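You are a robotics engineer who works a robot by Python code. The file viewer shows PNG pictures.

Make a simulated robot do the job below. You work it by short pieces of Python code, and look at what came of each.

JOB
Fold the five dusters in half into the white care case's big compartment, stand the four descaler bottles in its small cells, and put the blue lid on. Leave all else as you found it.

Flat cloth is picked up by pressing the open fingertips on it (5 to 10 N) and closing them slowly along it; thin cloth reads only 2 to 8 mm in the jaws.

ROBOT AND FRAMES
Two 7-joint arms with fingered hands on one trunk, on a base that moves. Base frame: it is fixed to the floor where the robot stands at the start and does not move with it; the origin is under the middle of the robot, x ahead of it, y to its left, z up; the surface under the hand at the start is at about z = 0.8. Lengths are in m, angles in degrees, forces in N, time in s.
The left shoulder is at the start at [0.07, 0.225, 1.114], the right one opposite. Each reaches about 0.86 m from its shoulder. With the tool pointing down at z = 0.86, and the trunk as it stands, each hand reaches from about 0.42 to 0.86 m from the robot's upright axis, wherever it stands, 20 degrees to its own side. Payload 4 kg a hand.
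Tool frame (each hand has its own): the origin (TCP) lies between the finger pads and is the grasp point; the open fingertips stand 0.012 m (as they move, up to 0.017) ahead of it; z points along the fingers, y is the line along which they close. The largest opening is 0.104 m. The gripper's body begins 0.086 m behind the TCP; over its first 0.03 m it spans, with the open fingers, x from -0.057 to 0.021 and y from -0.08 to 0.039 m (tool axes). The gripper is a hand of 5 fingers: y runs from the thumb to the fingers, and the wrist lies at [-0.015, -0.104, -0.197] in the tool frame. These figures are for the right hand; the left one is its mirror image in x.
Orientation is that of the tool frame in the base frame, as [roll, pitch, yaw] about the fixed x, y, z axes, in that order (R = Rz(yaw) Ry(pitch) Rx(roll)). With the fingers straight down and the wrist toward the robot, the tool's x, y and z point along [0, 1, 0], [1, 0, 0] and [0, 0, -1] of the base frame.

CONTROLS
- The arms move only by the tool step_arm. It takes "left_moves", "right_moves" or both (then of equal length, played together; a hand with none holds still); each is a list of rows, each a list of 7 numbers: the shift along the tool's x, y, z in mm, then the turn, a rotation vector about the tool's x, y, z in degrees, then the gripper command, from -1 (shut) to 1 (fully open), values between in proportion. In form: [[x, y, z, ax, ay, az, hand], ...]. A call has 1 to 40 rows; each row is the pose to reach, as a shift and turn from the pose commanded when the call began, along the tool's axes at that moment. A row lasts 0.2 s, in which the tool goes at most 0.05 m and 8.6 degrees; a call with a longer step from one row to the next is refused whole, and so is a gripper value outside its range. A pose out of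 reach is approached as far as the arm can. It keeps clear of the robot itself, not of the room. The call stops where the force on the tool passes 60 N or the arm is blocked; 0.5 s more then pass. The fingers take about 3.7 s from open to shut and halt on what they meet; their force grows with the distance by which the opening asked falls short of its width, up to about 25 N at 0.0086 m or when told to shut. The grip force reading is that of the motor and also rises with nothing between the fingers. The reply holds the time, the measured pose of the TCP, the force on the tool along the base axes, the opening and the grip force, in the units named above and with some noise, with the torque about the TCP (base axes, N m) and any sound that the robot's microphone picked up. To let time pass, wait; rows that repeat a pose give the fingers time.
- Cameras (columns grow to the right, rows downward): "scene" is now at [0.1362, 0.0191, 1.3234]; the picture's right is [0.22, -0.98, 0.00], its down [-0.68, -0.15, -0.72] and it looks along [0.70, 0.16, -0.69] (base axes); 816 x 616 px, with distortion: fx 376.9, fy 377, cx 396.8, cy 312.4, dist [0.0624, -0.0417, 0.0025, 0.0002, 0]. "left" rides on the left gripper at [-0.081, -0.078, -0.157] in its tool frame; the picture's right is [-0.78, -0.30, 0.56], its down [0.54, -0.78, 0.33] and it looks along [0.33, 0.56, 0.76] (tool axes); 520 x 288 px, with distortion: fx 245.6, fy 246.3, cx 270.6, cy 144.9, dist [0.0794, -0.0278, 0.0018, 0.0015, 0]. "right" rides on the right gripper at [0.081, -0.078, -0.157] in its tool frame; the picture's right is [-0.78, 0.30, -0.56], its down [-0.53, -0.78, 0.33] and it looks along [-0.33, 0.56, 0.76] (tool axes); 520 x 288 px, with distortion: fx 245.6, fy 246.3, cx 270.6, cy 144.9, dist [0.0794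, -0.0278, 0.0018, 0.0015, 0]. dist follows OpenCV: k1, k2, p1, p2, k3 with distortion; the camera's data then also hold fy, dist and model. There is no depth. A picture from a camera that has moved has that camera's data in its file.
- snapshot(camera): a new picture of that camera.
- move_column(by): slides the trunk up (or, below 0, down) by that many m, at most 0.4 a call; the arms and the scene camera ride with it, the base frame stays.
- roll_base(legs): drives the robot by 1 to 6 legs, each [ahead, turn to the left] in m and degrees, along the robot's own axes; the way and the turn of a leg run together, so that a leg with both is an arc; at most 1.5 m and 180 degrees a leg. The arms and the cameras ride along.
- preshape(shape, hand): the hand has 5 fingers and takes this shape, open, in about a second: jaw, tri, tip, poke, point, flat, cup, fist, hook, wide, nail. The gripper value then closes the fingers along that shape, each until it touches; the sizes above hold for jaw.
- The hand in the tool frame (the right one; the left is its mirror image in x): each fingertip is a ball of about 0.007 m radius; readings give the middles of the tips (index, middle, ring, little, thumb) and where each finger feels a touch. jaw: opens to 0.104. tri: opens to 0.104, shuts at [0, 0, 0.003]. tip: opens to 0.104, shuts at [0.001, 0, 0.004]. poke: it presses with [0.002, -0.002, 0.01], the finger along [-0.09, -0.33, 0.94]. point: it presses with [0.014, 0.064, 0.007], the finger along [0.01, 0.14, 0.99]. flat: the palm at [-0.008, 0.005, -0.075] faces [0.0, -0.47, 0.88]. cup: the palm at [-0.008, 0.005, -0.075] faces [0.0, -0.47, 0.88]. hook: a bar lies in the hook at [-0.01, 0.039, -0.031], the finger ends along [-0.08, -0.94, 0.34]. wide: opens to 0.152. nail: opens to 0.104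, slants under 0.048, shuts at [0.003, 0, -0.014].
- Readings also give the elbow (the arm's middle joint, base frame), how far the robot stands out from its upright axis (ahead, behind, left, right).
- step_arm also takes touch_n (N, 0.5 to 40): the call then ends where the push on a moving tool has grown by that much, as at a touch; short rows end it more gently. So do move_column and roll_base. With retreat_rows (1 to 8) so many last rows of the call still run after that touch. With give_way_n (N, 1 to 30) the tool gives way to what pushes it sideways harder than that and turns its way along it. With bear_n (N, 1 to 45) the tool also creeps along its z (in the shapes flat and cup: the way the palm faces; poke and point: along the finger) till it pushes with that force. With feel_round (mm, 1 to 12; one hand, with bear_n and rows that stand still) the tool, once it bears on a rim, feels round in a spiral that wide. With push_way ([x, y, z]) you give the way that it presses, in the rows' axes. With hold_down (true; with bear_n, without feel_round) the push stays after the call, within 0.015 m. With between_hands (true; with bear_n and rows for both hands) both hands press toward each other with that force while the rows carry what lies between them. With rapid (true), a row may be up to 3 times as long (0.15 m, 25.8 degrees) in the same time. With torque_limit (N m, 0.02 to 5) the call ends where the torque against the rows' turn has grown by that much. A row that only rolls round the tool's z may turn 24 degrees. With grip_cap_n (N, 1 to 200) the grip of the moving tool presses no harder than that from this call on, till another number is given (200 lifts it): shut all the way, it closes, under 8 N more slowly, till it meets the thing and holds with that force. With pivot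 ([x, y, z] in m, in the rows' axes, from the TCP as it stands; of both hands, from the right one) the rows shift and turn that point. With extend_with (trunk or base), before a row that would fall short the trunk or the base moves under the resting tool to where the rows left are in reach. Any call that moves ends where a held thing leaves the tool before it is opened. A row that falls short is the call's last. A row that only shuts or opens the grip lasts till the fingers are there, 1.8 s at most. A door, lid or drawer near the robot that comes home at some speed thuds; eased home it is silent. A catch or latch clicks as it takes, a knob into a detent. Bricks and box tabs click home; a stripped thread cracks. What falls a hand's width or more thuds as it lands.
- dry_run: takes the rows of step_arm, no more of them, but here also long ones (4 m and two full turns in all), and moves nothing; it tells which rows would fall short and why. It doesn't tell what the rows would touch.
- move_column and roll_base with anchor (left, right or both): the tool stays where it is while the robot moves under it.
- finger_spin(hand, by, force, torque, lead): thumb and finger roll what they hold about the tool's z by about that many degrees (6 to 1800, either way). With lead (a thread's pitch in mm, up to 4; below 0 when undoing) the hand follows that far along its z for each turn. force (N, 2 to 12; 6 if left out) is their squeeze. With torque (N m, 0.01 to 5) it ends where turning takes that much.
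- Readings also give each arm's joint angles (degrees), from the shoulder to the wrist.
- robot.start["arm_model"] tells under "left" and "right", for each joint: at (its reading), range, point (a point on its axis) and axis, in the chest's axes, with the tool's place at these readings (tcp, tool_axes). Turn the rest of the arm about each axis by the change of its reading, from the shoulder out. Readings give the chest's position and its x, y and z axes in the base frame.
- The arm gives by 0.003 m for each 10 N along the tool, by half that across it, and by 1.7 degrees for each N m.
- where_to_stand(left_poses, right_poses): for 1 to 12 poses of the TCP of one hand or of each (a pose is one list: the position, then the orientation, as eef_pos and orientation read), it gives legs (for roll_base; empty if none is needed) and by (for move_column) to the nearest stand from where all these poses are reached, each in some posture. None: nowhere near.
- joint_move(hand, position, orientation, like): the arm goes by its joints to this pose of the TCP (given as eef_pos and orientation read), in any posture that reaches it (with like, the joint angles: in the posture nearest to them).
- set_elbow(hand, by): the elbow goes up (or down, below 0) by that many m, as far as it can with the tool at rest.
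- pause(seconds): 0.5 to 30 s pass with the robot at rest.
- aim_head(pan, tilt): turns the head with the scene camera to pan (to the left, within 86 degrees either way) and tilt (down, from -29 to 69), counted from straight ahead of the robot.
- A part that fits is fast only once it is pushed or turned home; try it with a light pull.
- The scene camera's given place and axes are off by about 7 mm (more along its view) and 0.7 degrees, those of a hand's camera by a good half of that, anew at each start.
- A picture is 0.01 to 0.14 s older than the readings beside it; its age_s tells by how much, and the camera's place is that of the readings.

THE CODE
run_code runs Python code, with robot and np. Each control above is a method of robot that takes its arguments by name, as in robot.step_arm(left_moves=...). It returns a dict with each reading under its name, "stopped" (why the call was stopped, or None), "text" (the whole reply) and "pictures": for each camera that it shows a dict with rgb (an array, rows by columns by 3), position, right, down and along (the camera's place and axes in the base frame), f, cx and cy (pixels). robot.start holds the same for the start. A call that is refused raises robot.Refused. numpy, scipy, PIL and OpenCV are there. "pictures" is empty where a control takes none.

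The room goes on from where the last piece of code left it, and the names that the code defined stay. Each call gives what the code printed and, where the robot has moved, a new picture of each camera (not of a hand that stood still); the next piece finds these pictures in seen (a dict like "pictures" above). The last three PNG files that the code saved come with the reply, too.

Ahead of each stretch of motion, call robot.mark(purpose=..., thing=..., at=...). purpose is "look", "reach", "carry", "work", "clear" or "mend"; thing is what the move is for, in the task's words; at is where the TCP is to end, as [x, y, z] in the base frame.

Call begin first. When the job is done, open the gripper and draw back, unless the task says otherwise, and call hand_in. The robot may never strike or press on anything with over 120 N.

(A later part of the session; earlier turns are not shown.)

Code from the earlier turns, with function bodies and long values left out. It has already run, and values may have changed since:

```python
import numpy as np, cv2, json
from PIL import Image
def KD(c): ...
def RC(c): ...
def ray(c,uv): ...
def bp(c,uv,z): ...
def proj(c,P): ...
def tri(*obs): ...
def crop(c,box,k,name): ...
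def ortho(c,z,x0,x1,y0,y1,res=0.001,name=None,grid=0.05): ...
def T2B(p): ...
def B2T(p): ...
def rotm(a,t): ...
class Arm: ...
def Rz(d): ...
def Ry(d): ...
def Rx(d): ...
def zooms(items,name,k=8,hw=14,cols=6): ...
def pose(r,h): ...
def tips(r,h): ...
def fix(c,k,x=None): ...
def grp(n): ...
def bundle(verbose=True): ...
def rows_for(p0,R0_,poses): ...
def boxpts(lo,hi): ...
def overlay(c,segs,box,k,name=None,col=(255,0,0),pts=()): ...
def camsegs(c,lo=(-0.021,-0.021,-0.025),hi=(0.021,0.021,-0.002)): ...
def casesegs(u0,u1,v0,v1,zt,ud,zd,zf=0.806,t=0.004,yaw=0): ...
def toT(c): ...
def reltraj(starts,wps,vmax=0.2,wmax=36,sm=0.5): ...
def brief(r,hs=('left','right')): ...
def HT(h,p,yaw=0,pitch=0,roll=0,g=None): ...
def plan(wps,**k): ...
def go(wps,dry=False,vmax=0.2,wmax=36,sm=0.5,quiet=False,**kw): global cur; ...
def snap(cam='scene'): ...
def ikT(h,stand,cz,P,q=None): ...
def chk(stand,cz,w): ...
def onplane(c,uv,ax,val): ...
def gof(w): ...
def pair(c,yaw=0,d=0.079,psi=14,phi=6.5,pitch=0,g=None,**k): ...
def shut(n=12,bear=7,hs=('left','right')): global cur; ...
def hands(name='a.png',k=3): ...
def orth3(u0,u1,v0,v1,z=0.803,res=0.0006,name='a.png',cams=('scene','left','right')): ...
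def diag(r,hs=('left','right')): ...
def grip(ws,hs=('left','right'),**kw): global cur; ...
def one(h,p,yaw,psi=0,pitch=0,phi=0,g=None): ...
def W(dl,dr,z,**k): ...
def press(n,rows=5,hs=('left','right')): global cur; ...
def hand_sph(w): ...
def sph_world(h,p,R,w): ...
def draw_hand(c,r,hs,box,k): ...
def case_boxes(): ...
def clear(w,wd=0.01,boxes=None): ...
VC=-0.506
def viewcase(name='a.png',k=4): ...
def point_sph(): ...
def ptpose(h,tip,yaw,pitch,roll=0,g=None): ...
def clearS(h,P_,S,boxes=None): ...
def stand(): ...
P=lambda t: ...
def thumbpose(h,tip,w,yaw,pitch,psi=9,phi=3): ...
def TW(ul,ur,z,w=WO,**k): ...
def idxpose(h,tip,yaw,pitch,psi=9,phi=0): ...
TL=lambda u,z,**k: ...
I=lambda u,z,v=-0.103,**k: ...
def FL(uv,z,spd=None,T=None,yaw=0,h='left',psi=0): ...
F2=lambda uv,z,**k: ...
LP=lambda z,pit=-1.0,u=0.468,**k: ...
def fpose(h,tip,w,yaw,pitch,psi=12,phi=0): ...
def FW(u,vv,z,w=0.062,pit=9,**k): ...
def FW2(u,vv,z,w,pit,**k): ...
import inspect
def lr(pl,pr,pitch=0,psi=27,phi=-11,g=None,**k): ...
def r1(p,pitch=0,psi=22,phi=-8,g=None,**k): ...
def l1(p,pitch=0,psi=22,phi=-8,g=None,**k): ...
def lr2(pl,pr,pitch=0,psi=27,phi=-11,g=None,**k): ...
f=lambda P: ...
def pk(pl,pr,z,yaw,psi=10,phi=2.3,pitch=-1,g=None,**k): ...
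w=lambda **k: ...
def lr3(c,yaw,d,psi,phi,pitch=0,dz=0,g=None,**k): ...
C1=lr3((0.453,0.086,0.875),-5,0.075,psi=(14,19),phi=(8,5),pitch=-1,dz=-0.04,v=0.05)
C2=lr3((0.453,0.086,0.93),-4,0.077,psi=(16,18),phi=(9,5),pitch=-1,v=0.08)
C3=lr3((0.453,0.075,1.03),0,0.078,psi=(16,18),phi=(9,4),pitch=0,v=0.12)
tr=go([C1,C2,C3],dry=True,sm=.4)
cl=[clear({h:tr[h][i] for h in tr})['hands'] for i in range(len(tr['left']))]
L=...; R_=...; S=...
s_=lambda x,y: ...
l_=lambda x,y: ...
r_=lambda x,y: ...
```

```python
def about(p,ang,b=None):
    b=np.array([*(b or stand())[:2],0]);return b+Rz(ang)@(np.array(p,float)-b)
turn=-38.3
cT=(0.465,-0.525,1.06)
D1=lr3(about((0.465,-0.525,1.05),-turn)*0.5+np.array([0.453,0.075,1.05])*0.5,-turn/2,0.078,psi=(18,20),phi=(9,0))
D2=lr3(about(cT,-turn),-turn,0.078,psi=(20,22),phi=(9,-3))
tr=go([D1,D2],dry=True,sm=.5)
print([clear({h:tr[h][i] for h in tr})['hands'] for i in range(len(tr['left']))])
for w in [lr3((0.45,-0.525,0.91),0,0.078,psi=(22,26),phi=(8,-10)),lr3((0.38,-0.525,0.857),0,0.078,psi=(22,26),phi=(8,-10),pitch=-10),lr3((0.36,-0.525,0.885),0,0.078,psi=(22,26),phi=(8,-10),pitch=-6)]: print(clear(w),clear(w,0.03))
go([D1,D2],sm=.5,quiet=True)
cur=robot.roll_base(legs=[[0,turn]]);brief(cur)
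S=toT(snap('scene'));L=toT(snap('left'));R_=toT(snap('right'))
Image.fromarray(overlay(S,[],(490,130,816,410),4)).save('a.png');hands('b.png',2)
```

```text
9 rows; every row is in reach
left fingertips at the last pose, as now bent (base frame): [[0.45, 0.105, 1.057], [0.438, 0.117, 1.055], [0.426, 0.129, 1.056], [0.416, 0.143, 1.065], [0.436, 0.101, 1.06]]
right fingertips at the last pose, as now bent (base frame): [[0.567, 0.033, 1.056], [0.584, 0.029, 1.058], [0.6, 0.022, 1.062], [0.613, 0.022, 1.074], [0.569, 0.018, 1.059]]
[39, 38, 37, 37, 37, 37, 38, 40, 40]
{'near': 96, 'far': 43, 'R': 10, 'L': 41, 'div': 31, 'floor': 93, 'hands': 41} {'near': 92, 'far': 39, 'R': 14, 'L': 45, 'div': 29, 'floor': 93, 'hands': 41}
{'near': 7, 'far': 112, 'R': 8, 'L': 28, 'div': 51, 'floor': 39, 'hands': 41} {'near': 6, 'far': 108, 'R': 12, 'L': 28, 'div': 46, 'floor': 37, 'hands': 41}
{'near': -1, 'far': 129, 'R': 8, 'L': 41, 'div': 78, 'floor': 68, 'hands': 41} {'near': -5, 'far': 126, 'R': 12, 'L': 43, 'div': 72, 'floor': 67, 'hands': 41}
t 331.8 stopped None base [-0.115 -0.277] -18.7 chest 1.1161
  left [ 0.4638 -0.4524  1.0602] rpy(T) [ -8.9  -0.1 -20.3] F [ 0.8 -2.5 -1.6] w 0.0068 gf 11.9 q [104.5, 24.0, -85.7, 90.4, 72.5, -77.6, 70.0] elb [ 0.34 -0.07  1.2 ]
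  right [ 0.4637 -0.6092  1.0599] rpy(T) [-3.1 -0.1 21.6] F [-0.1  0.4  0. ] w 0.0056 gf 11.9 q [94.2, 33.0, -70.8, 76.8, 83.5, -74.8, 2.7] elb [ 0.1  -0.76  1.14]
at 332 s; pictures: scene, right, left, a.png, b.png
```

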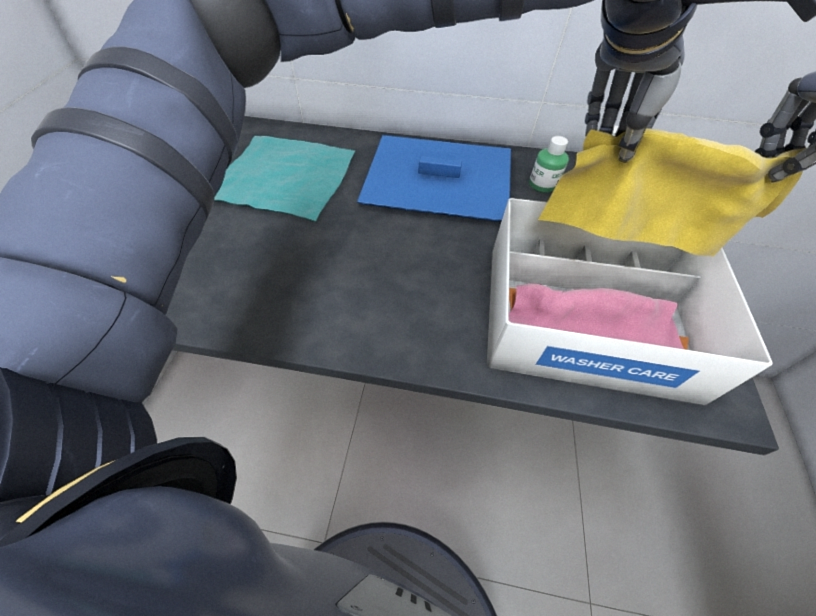

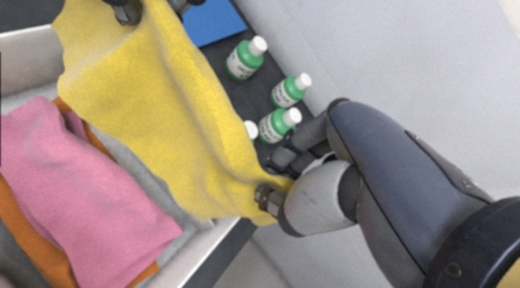

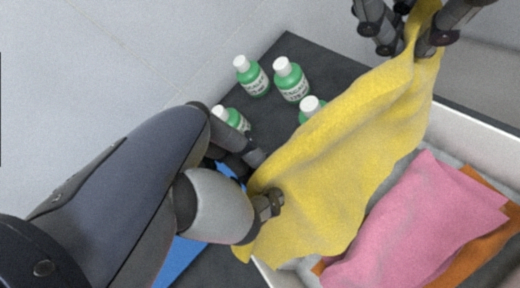

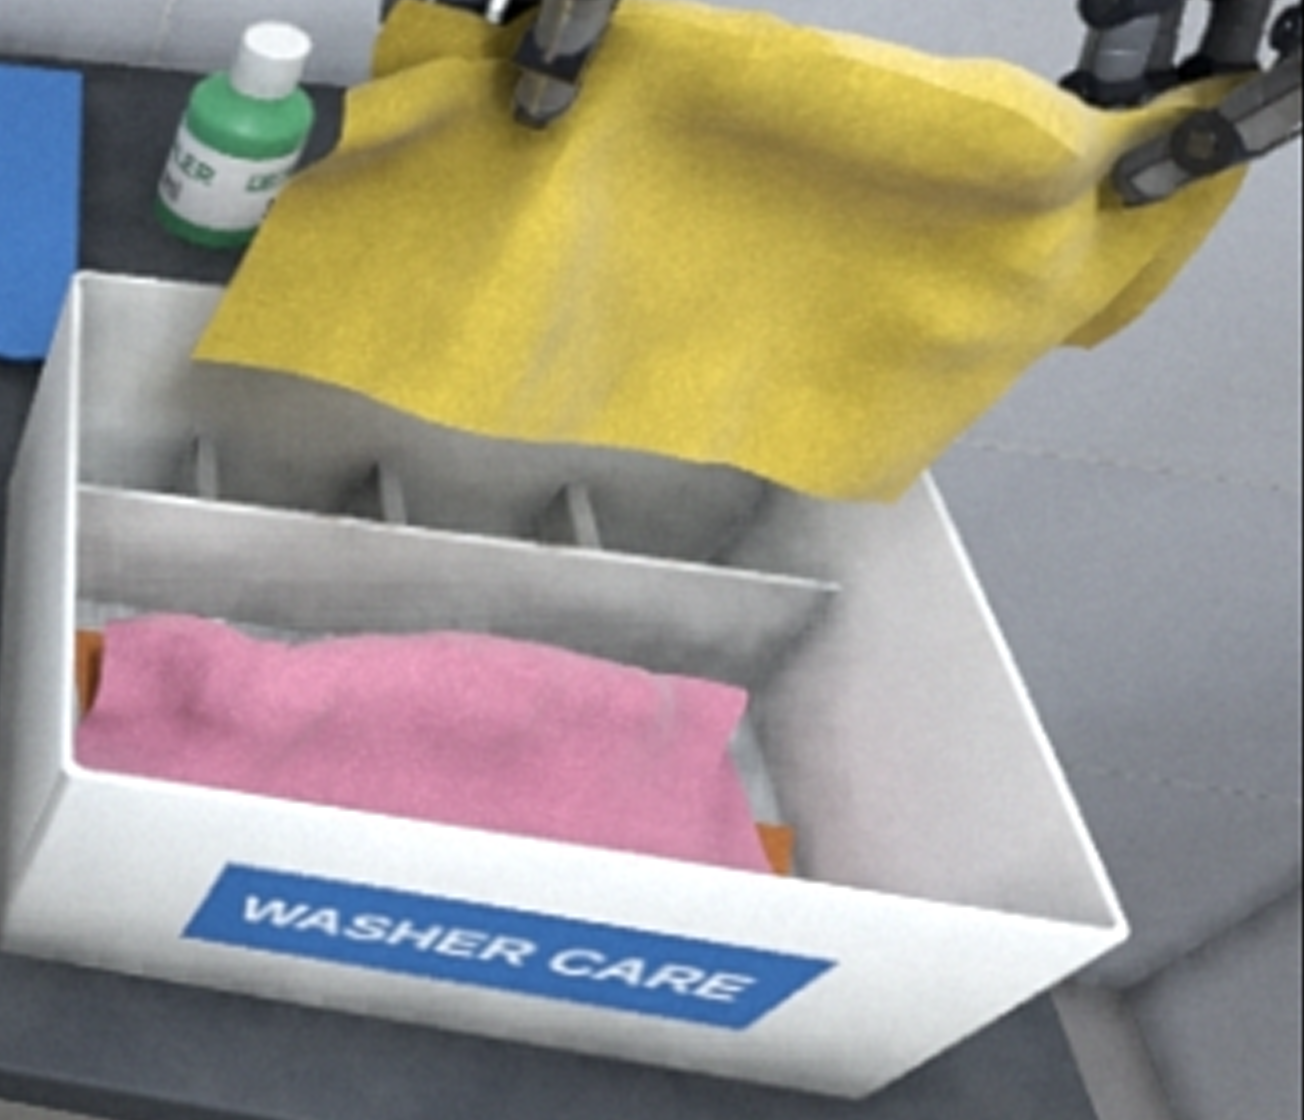

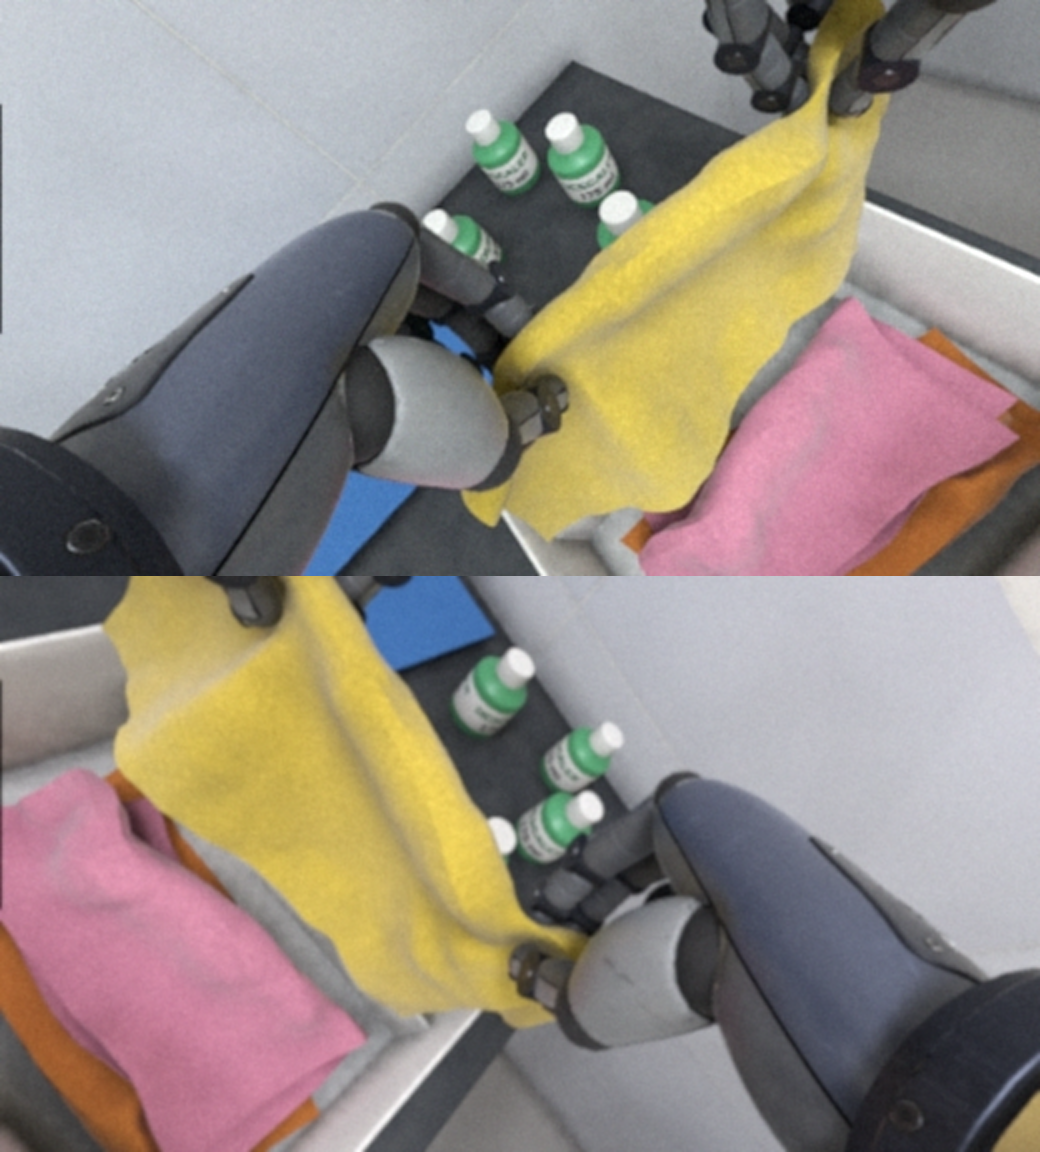

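```python
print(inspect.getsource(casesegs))
s_=lambda x,y:(S,(490+x/4,130+y/4))
print('near L',tri(s_(192,358),l_(547,541),r_(103,625)))
print('near R',tri(s_(897,502),r_(425,1015)))
print('far R',tri(s_(1088,348),r_(515,1028)))
print('bulge',tri(s_(490,437),l_(685,505),r_(118,760)))
Sb=snap('scene');overlay(Sb,casesegs(),(470,180,790,420),4,'a.png')
```

```text
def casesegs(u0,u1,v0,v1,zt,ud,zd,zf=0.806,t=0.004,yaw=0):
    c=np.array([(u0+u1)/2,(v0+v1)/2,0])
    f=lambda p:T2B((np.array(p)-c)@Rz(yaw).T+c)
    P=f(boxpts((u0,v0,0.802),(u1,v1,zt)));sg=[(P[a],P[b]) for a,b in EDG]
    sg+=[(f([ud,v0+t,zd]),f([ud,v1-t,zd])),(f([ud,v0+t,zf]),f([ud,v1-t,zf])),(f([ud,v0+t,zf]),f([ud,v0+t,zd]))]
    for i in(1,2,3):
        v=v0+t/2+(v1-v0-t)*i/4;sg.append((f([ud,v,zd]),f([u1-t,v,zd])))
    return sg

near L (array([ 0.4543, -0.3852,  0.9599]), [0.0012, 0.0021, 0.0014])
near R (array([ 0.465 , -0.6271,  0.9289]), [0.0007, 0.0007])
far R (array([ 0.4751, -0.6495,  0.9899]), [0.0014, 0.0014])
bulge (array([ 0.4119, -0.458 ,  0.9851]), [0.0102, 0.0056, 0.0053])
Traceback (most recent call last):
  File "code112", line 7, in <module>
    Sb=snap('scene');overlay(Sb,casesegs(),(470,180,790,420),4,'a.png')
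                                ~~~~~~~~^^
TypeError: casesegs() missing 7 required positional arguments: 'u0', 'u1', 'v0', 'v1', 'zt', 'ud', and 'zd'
at 332 s; pictures: none, as the robot has not moved
```

```python
CS=casesegs(0.307,0.555,-0.656,-0.356,0.917,0.484,0.868)
Sb=snap('scene');overlay(Sb,CS,(470,180,790,420),4,'c.png')
vc=-0.519
P_=dict(yaw=0,d=0.078,psi=(18,24),phi=(8,-7))
E1=lr3((0.474,vc,0.99),**P_,v=0.12)
E2=lr3((0.474,vc,0.955),**P_,dz=-0.01,v=0.06)
E3=lr3((0.455,vc,0.932),**P_,dz=-0.008,pitch=-1,v=0.05)
for w in (E1,E2,E3): print(clear(w))
robot.mark(purpose='work',thing='yellow duster',at=list(map(float,T2B((0.385,vc,0.857)))))
go([E1,E2,E3],sm=.3)
viewcase('a.png',4);hands('b.png',2)
```

```text
{'near': 150, 'far': 81, 'R': 75, 'L': 77, 'div': 109, 'floor': 173, 'hands': 35}
{'near': 132, 'far': 48, 'R': 49, 'L': 46, 'div': 69, 'floor': 133, 'hands': 31}
{'near': 108, 'far': 51, 'R': 31, 'L': 35, 'div': 48, 'floor': 111, 'hands': 32}
t 334.5 stopped None base [-0.115 -0.277] -18.7 chest 1.115
  left [ 0.4549 -0.4407  0.9275] rpy(T) [ -7.6  -0.7 -18.1] F [ 0.5 -1.5 -0.6] w 0.0068 gf 11.4 q [93.2, 26.7, -93.2, 99.5, 56.8, -72.1, 82.2] elb [ 0.35 -0.06  1.13]
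  right [ 0.4549 -0.5974  0.9359] rpy(T) [-7.2 -0.7 23.9] F [-0.4  0.  -0.1] w 0.0056 gf 12.7 q [83.0, 37.2, -76.6, 88.1, 72.5, -62.3, 6.9] elb [ 0.08 -0.77  1.09]
   left joints allow a turn about the tool's z of: [160.0, -130.0] | right joints allow a turn about the tool's z of: [170.0, -90.0]
at 335 s; pictures: scene, right, left, c.png, a.png, b.png
```

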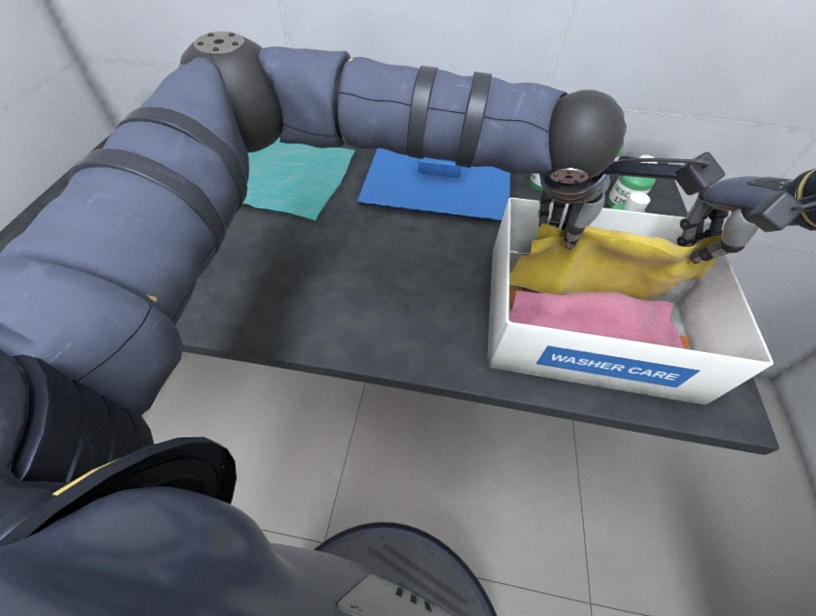

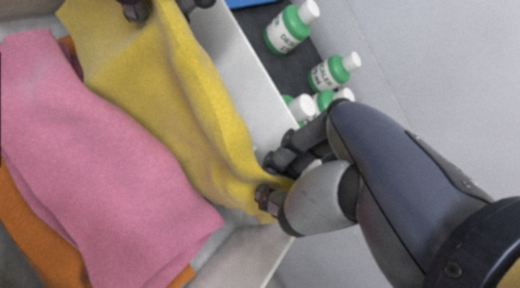

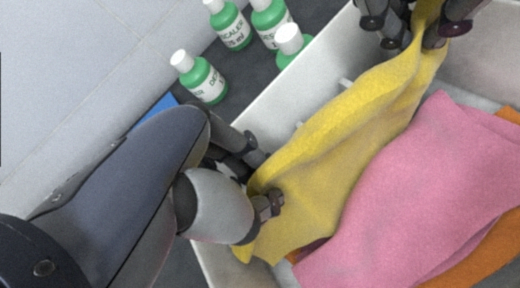

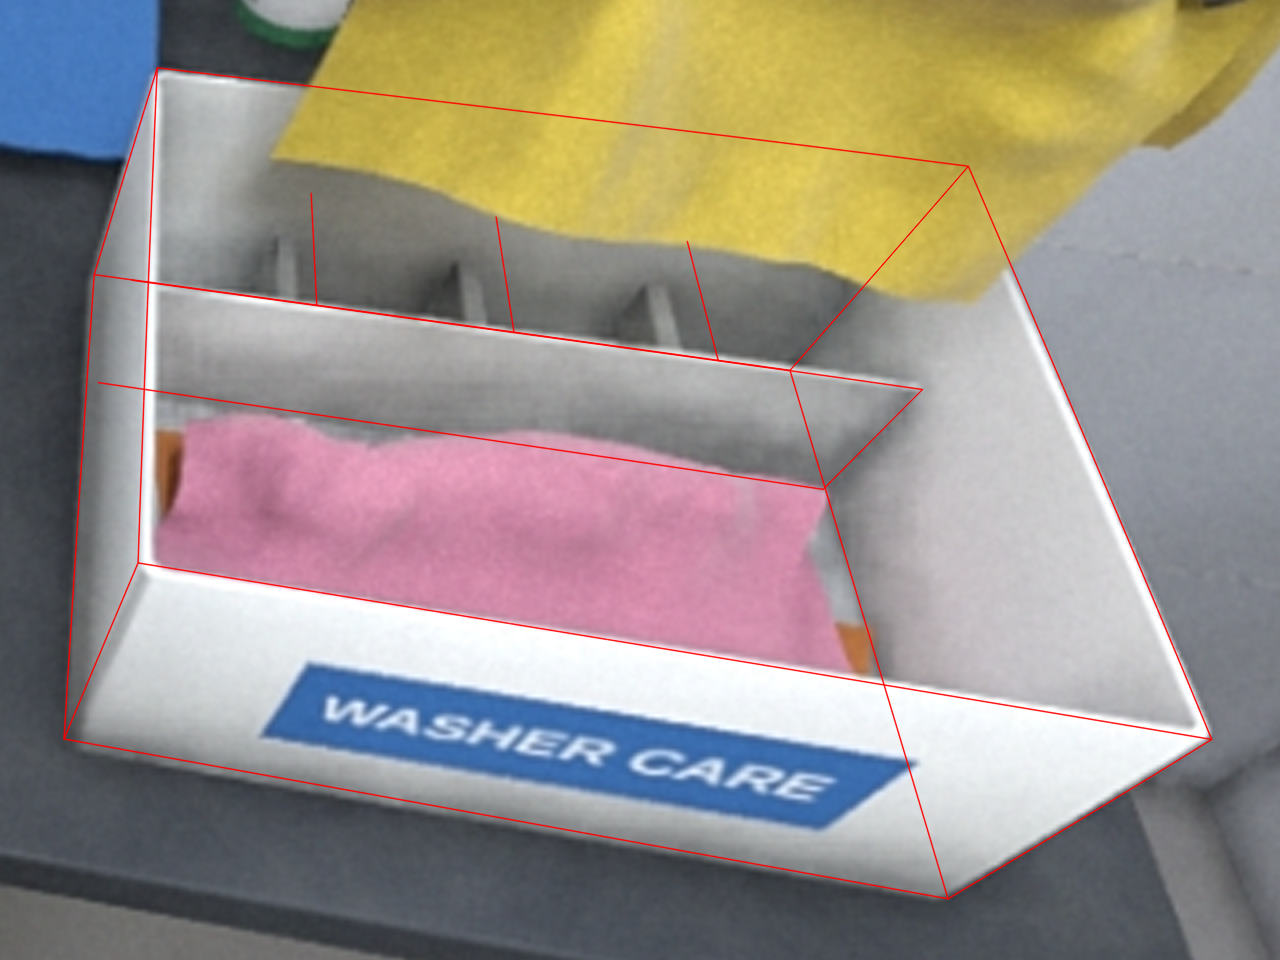

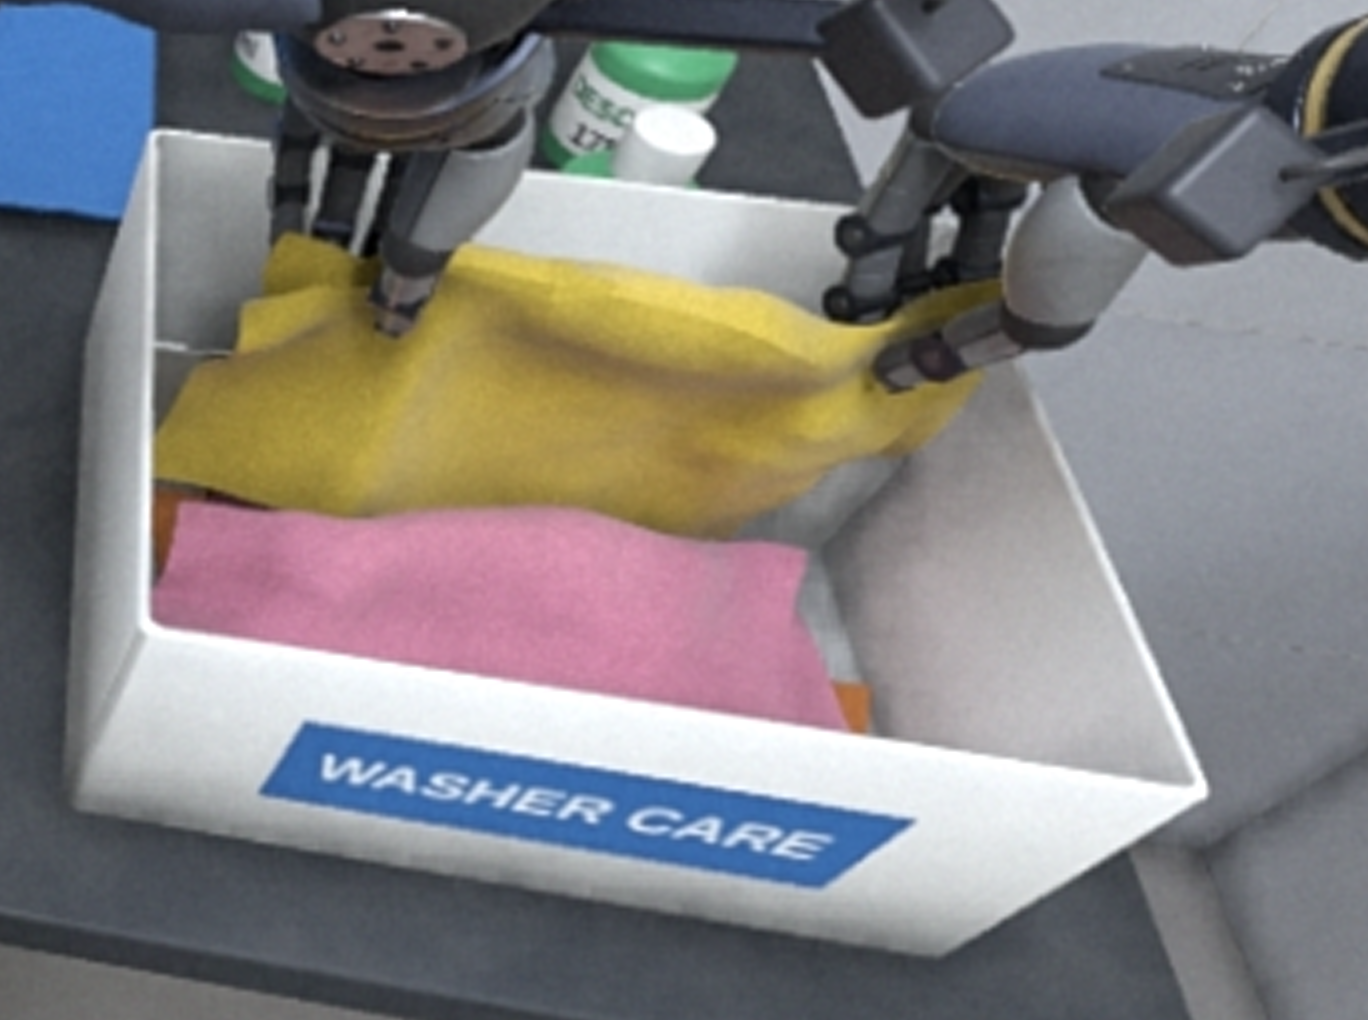

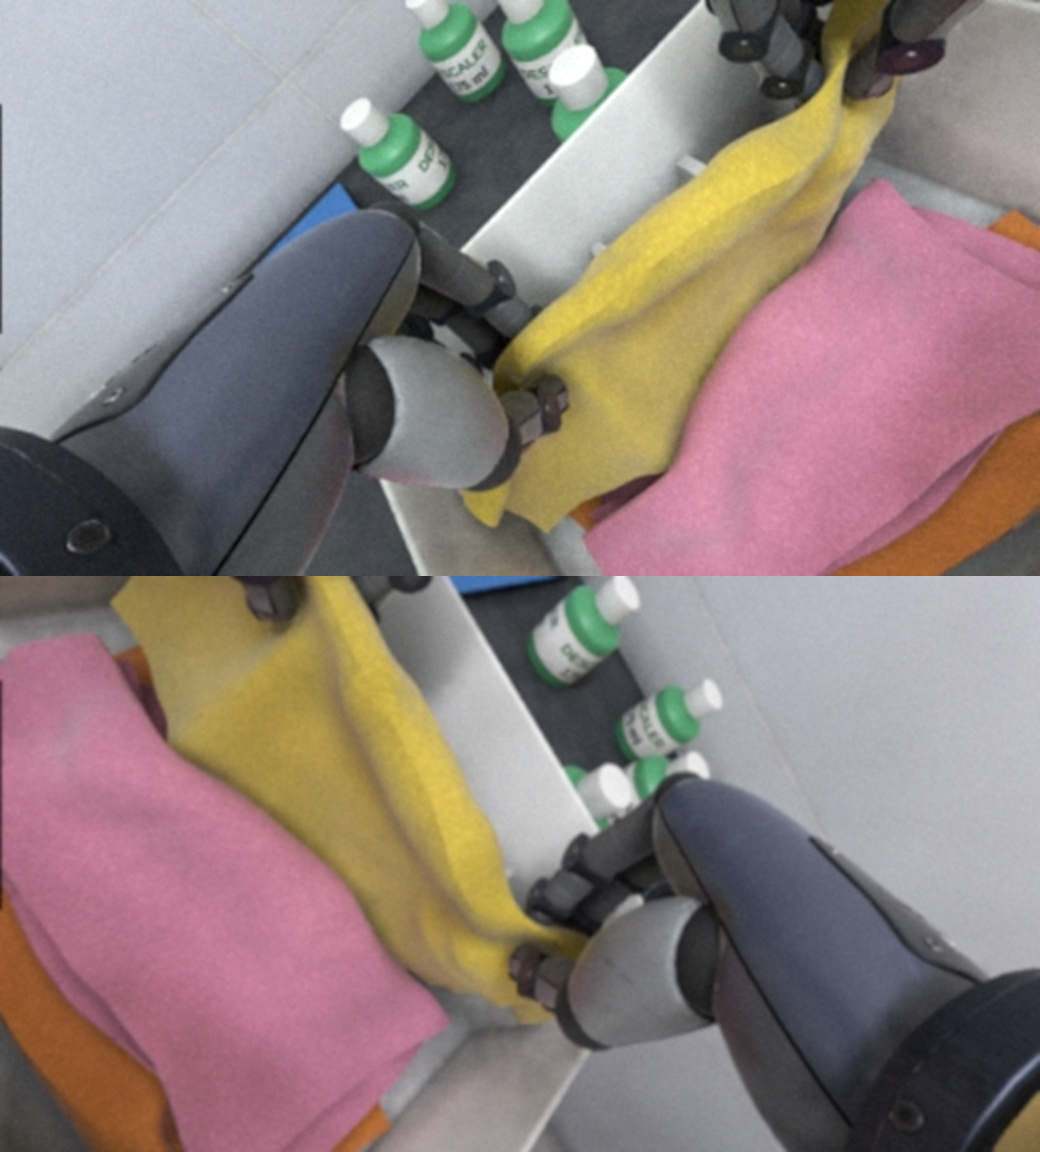

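```python
E4=lr3((0.450,vc,0.952),**P_,dz=-0.012,pitch=-1,v=0.04)
E5=lr3((0.432,vc,0.945),**P_,dz=-0.012,pitch=-3,v=0.04)
E6=lr3((0.432,vc,0.918),**P_,dz=-0.008,pitch=-5,v=0.04)
go([E4,E5,E6],sm=.3)
viewcase('a.png',4);hands('b.png',2)
```

```text
t 337.2 stopped None base [-0.115 -0.277] -18.7 chest 1.1173
  left [ 0.4324 -0.4418  0.915 ] rpy(T) [ -6.5  -5.  -18.1] F [-0.3 -0.4 -1. ] w 0.0064 gf 11.4 q [92.0, 26.4, -95.5, 106.1, 48.6, -74.5, 89.8] elb [ 0.35 -0.06  1.13]
  right [ 0.4319 -0.5964  0.9218] rpy(T) [-9.1 -4.7 24.2] F [-0.7 -0.6  0.9] w 0.0056 gf 11.8 q [79.1, 42.8, -76.4, 97.9, 65.6, -57.9, 12.3] elb [ 0.05 -0.79  1.07]
   left joints allow a turn about the tool's z of: [220.0, -110.0] | right joints allow a turn about the tool's z of: [170.0, -160.0]
at 337 s; pictures: scene, right, left, a.png, b.png
```

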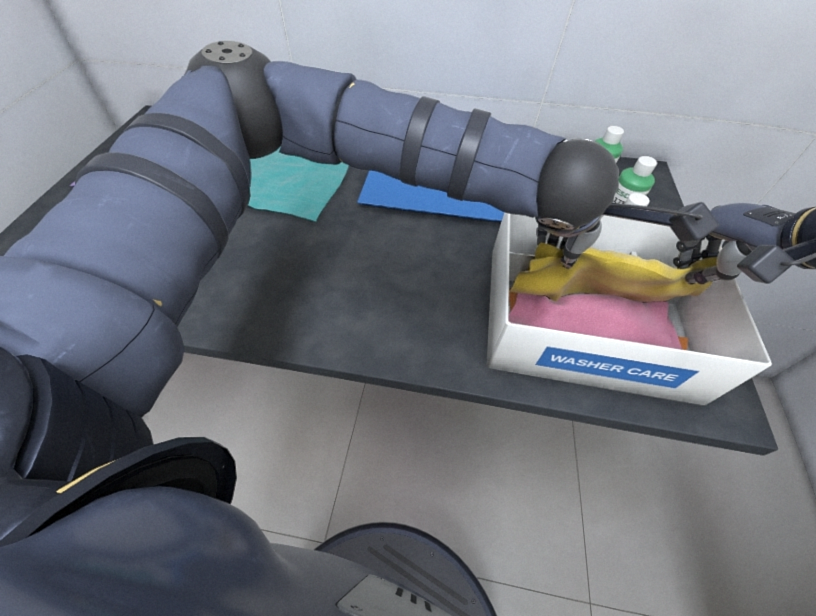

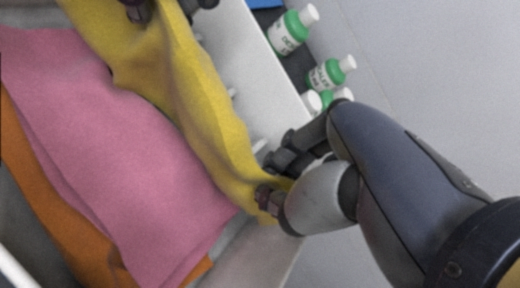

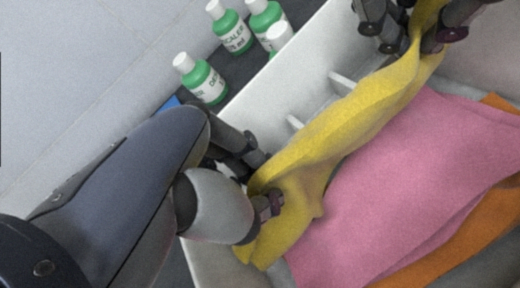

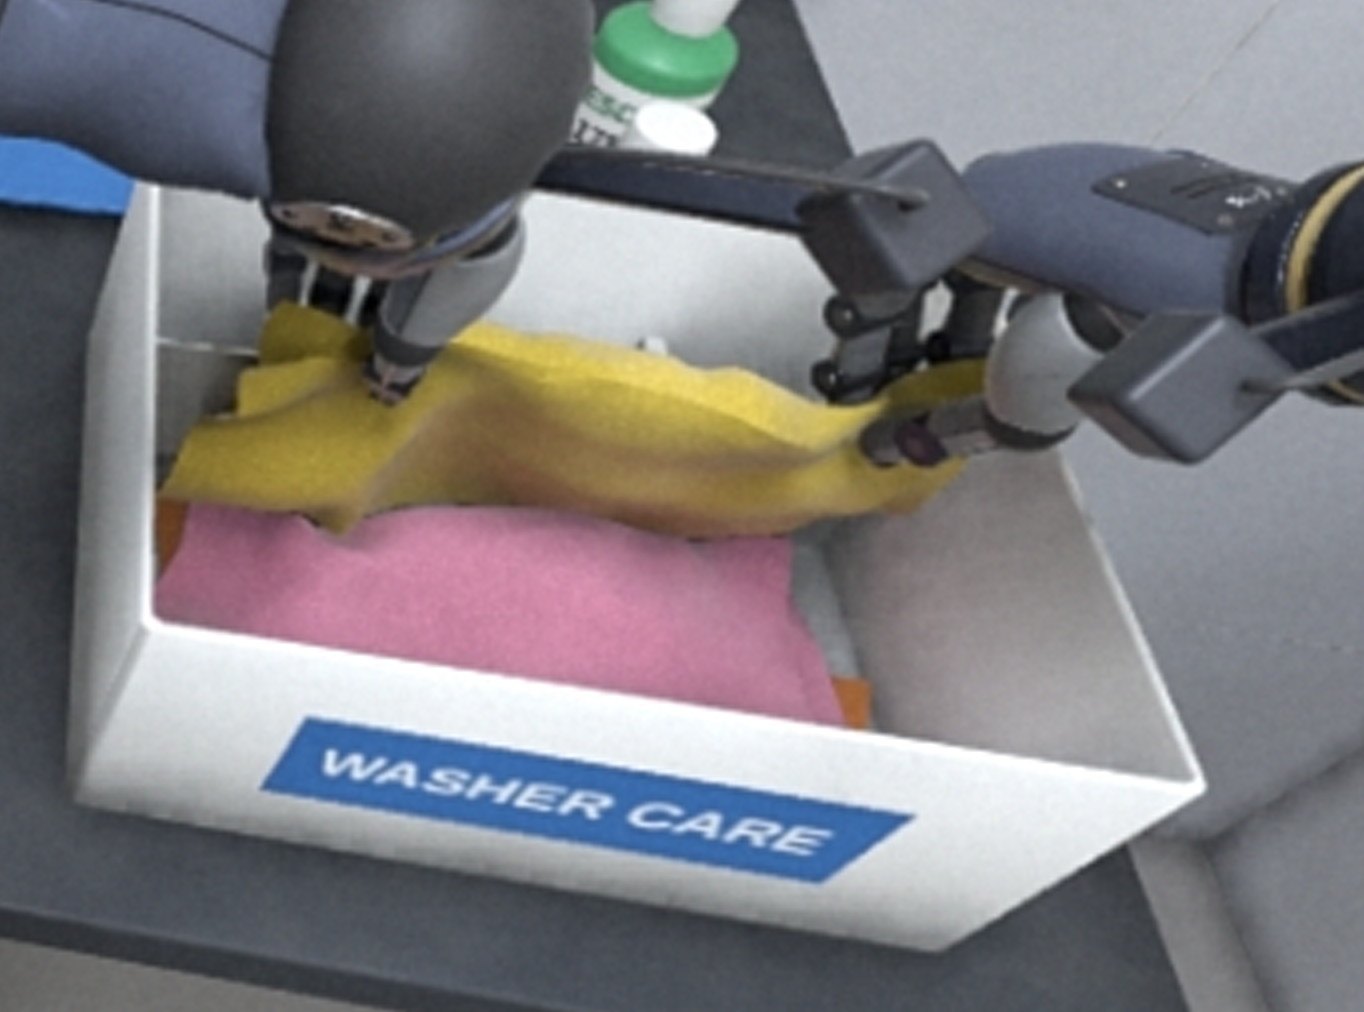

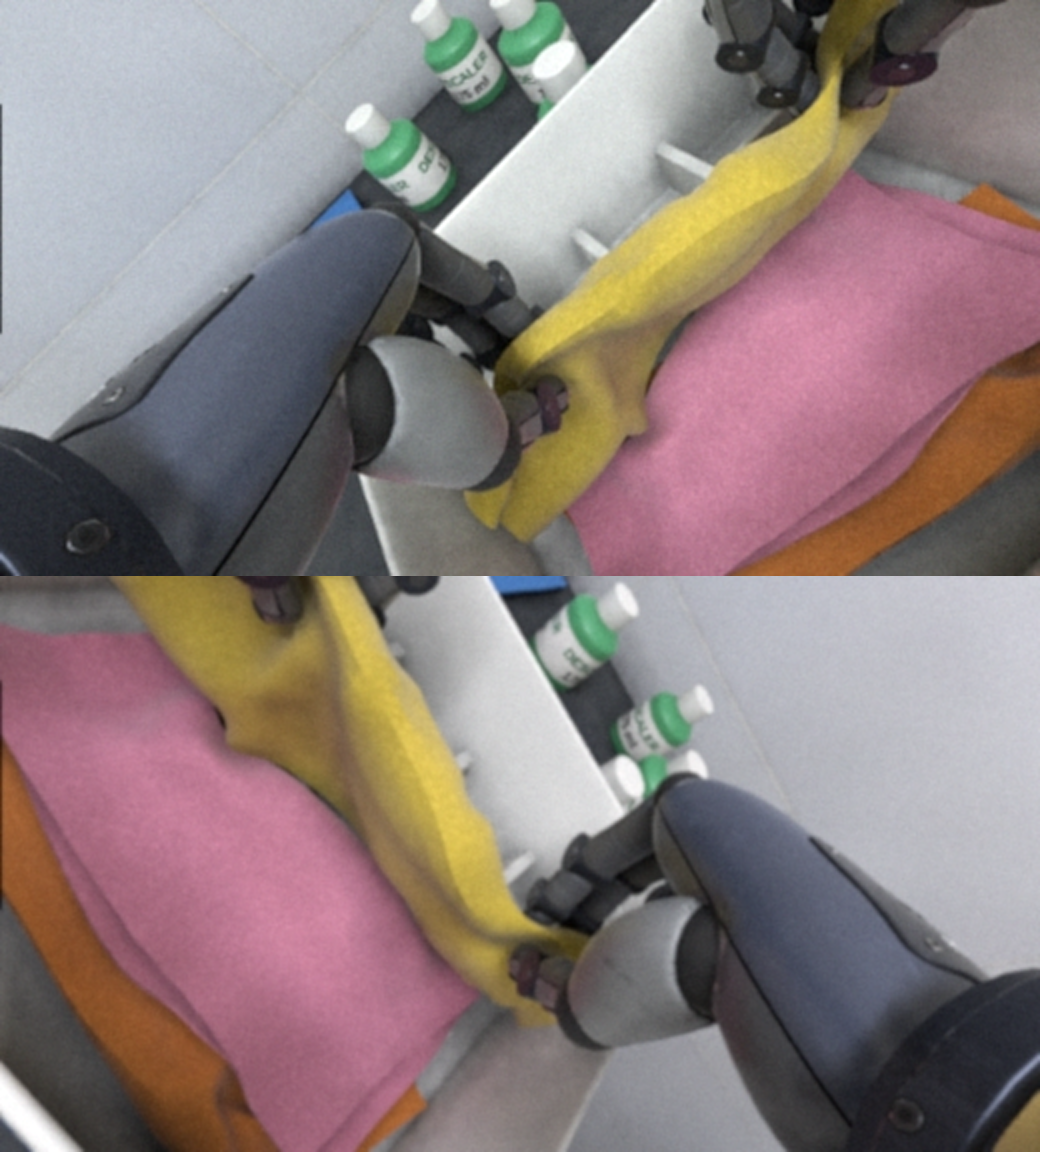

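```python
E7=lr3((0.406,vc,0.888),**P_,dz=-0.004,pitch=-8,v=0.05)
E8=lr3((0.382,vc,0.864),**P_,pitch=-9,v=0.05)
for w in (E7,E8): print(clear(w),clear(w,0.03))
go([E7,E8],sm=.3)
viewcase('a.png',4);hands('b.png',2)
```

```text
{'near': 41, 'far': 87, 'R': 12, 'L': 33, 'div': 42, 'floor': 68, 'hands': 33} {'near': 38, 'far': 84, 'R': 16, 'L': 36, 'div': 38, 'floor': 67, 'hands': 33}
{'near': 13, 'far': 111, 'R': 12, 'L': 26, 'div': 53, 'floor': 46, 'hands': 35} {'near': 11, 'far': 108, 'R': 16, 'L': 26, 'div': 47, 'floor': 45, 'hands': 35}
t 339.5 stopped None base [-0.115 -0.277] -18.7 chest 1.115
  left [ 0.3815 -0.4411  0.8631] rpy(T) [ -5.2  -8.4 -18.2] F [ 1.  -1.2 -0.6] w 0.0064 gf 11.8 q [87.3, 23.6, -100.9, 114.4, 36.3, -80.5, 101.7] elb [ 0.35 -0.08  1.1 ]
  right [ 0.3824 -0.597   0.8641] rpy(T) [-10.8  -7.9  24.2] F [ 0.7 -0.4 -0.3] w 0.0056 gf 11.8 q [69.9, 51.1, -77.5, 110.4, 52.4, -51.2, 20.6] elb [ 0.   -0.81  1.04]
   left joints allow a turn about the tool's z of: [60.0, -90.0] | right joints allow a turn about the tool's z of: [90.0, -190.0]
at 340 s; pictures: scene, right, left, a.png, b.png
```

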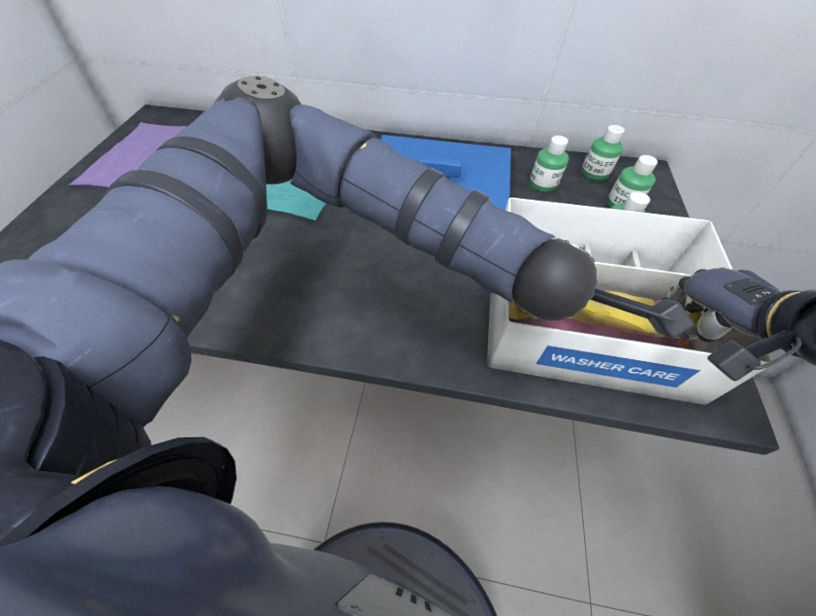

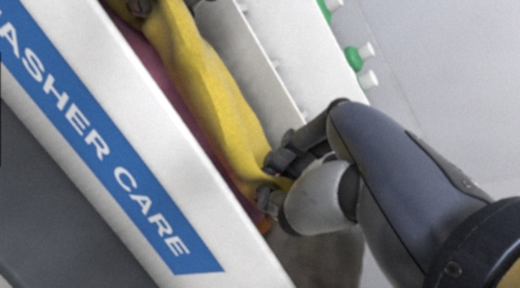

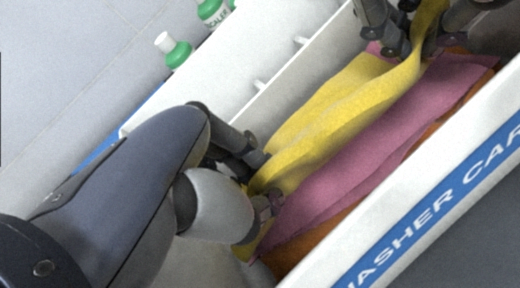

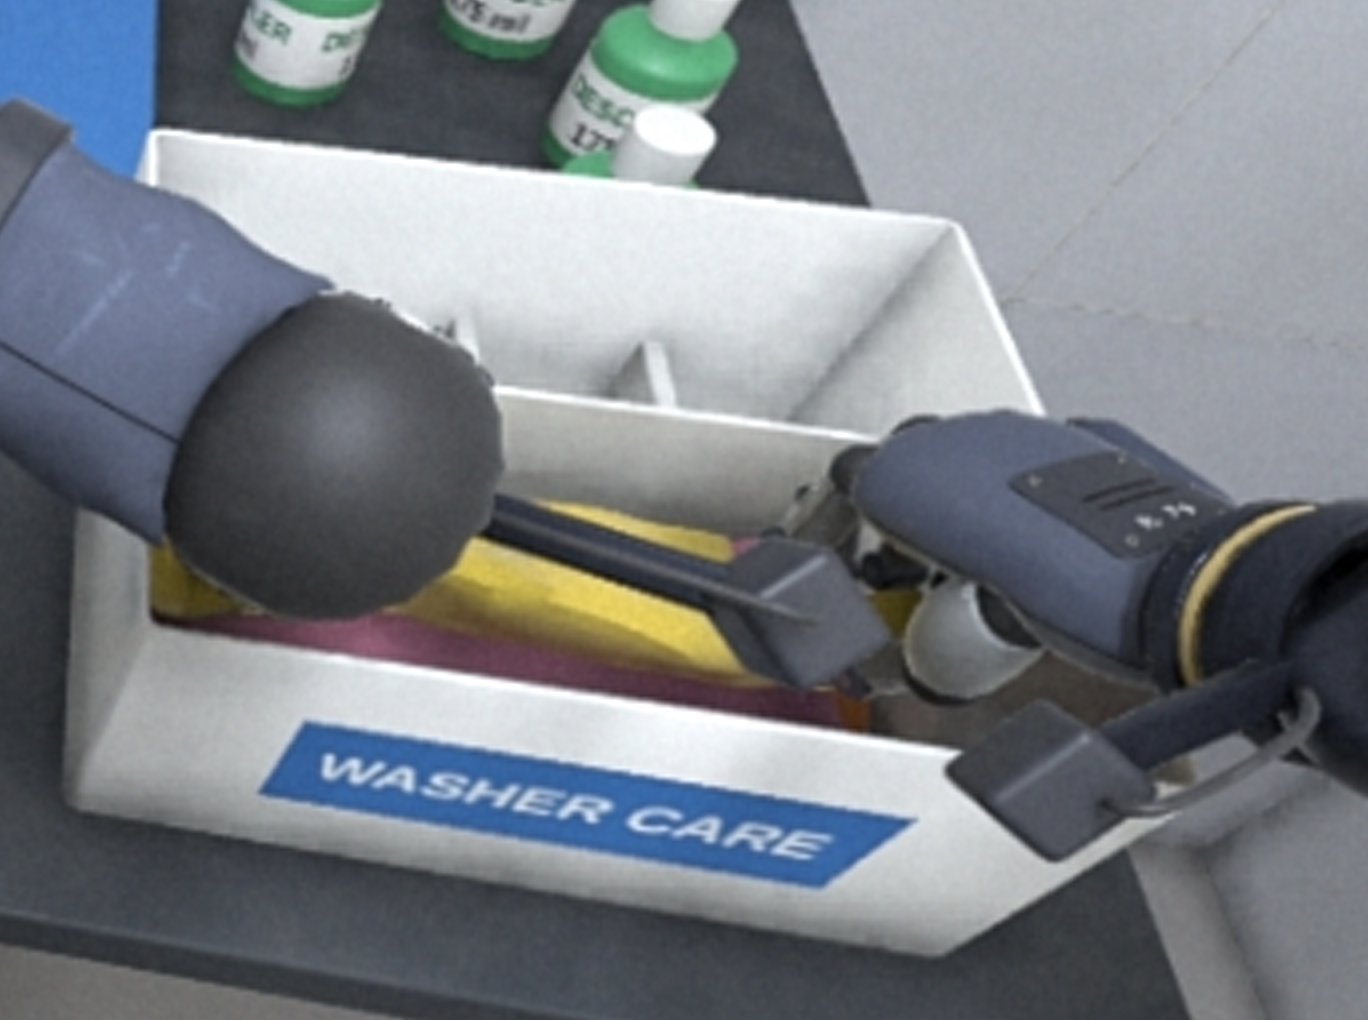

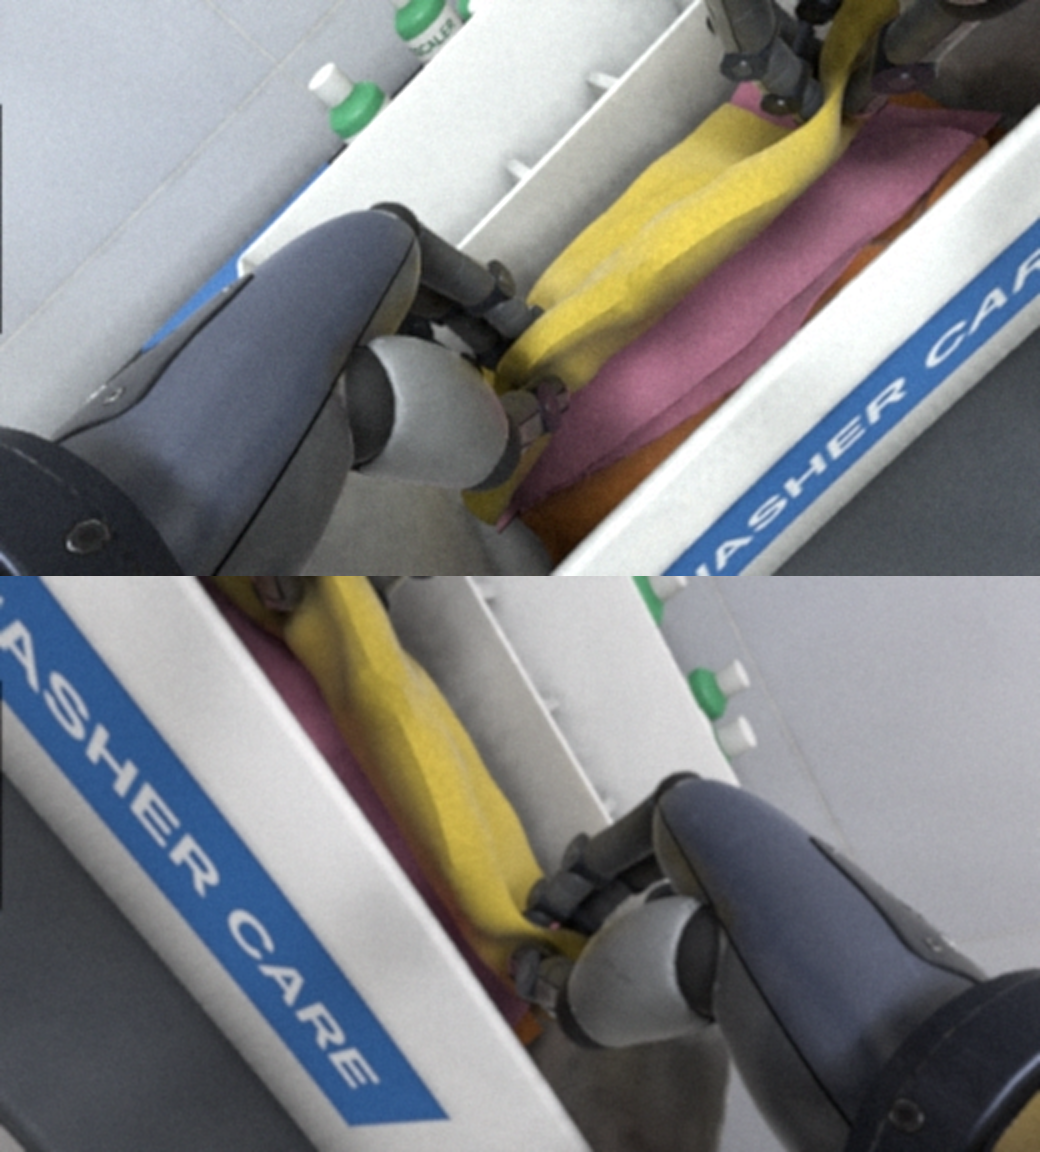

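```python
S=toT(snap('scene'));L=toT(snap('left'));R_=toT(snap('right'))
Image.fromarray(overlay(L,[],(230,0,480,220),6)).save('a.png')
for z in (0.83,0.84,0.85): print(z,np.round(onplane(L,[(364,51.5),(300,112),(267,145)],2,z),3).tolist())
print(tri((L,(364,51.5)),(S,(655,307))))
```

```text
0.83 [[0.456, -0.6, 0.83], [0.459, -0.51, 0.83], [0.459, -0.459, 0.83]]
0.84 [[0.446, -0.593, 0.84], [0.449, -0.508, 0.84], [0.448, -0.46, 0.84]]
0.85 [[0.436, -0.586, 0.85], [0.438, -0.506, 0.85], [0.438, -0.46, 0.85]]
(array([ 0.3597, -0.5356,  0.9233]), [0.0002, 0.0002])
at 340 s; pictures: a.png
```

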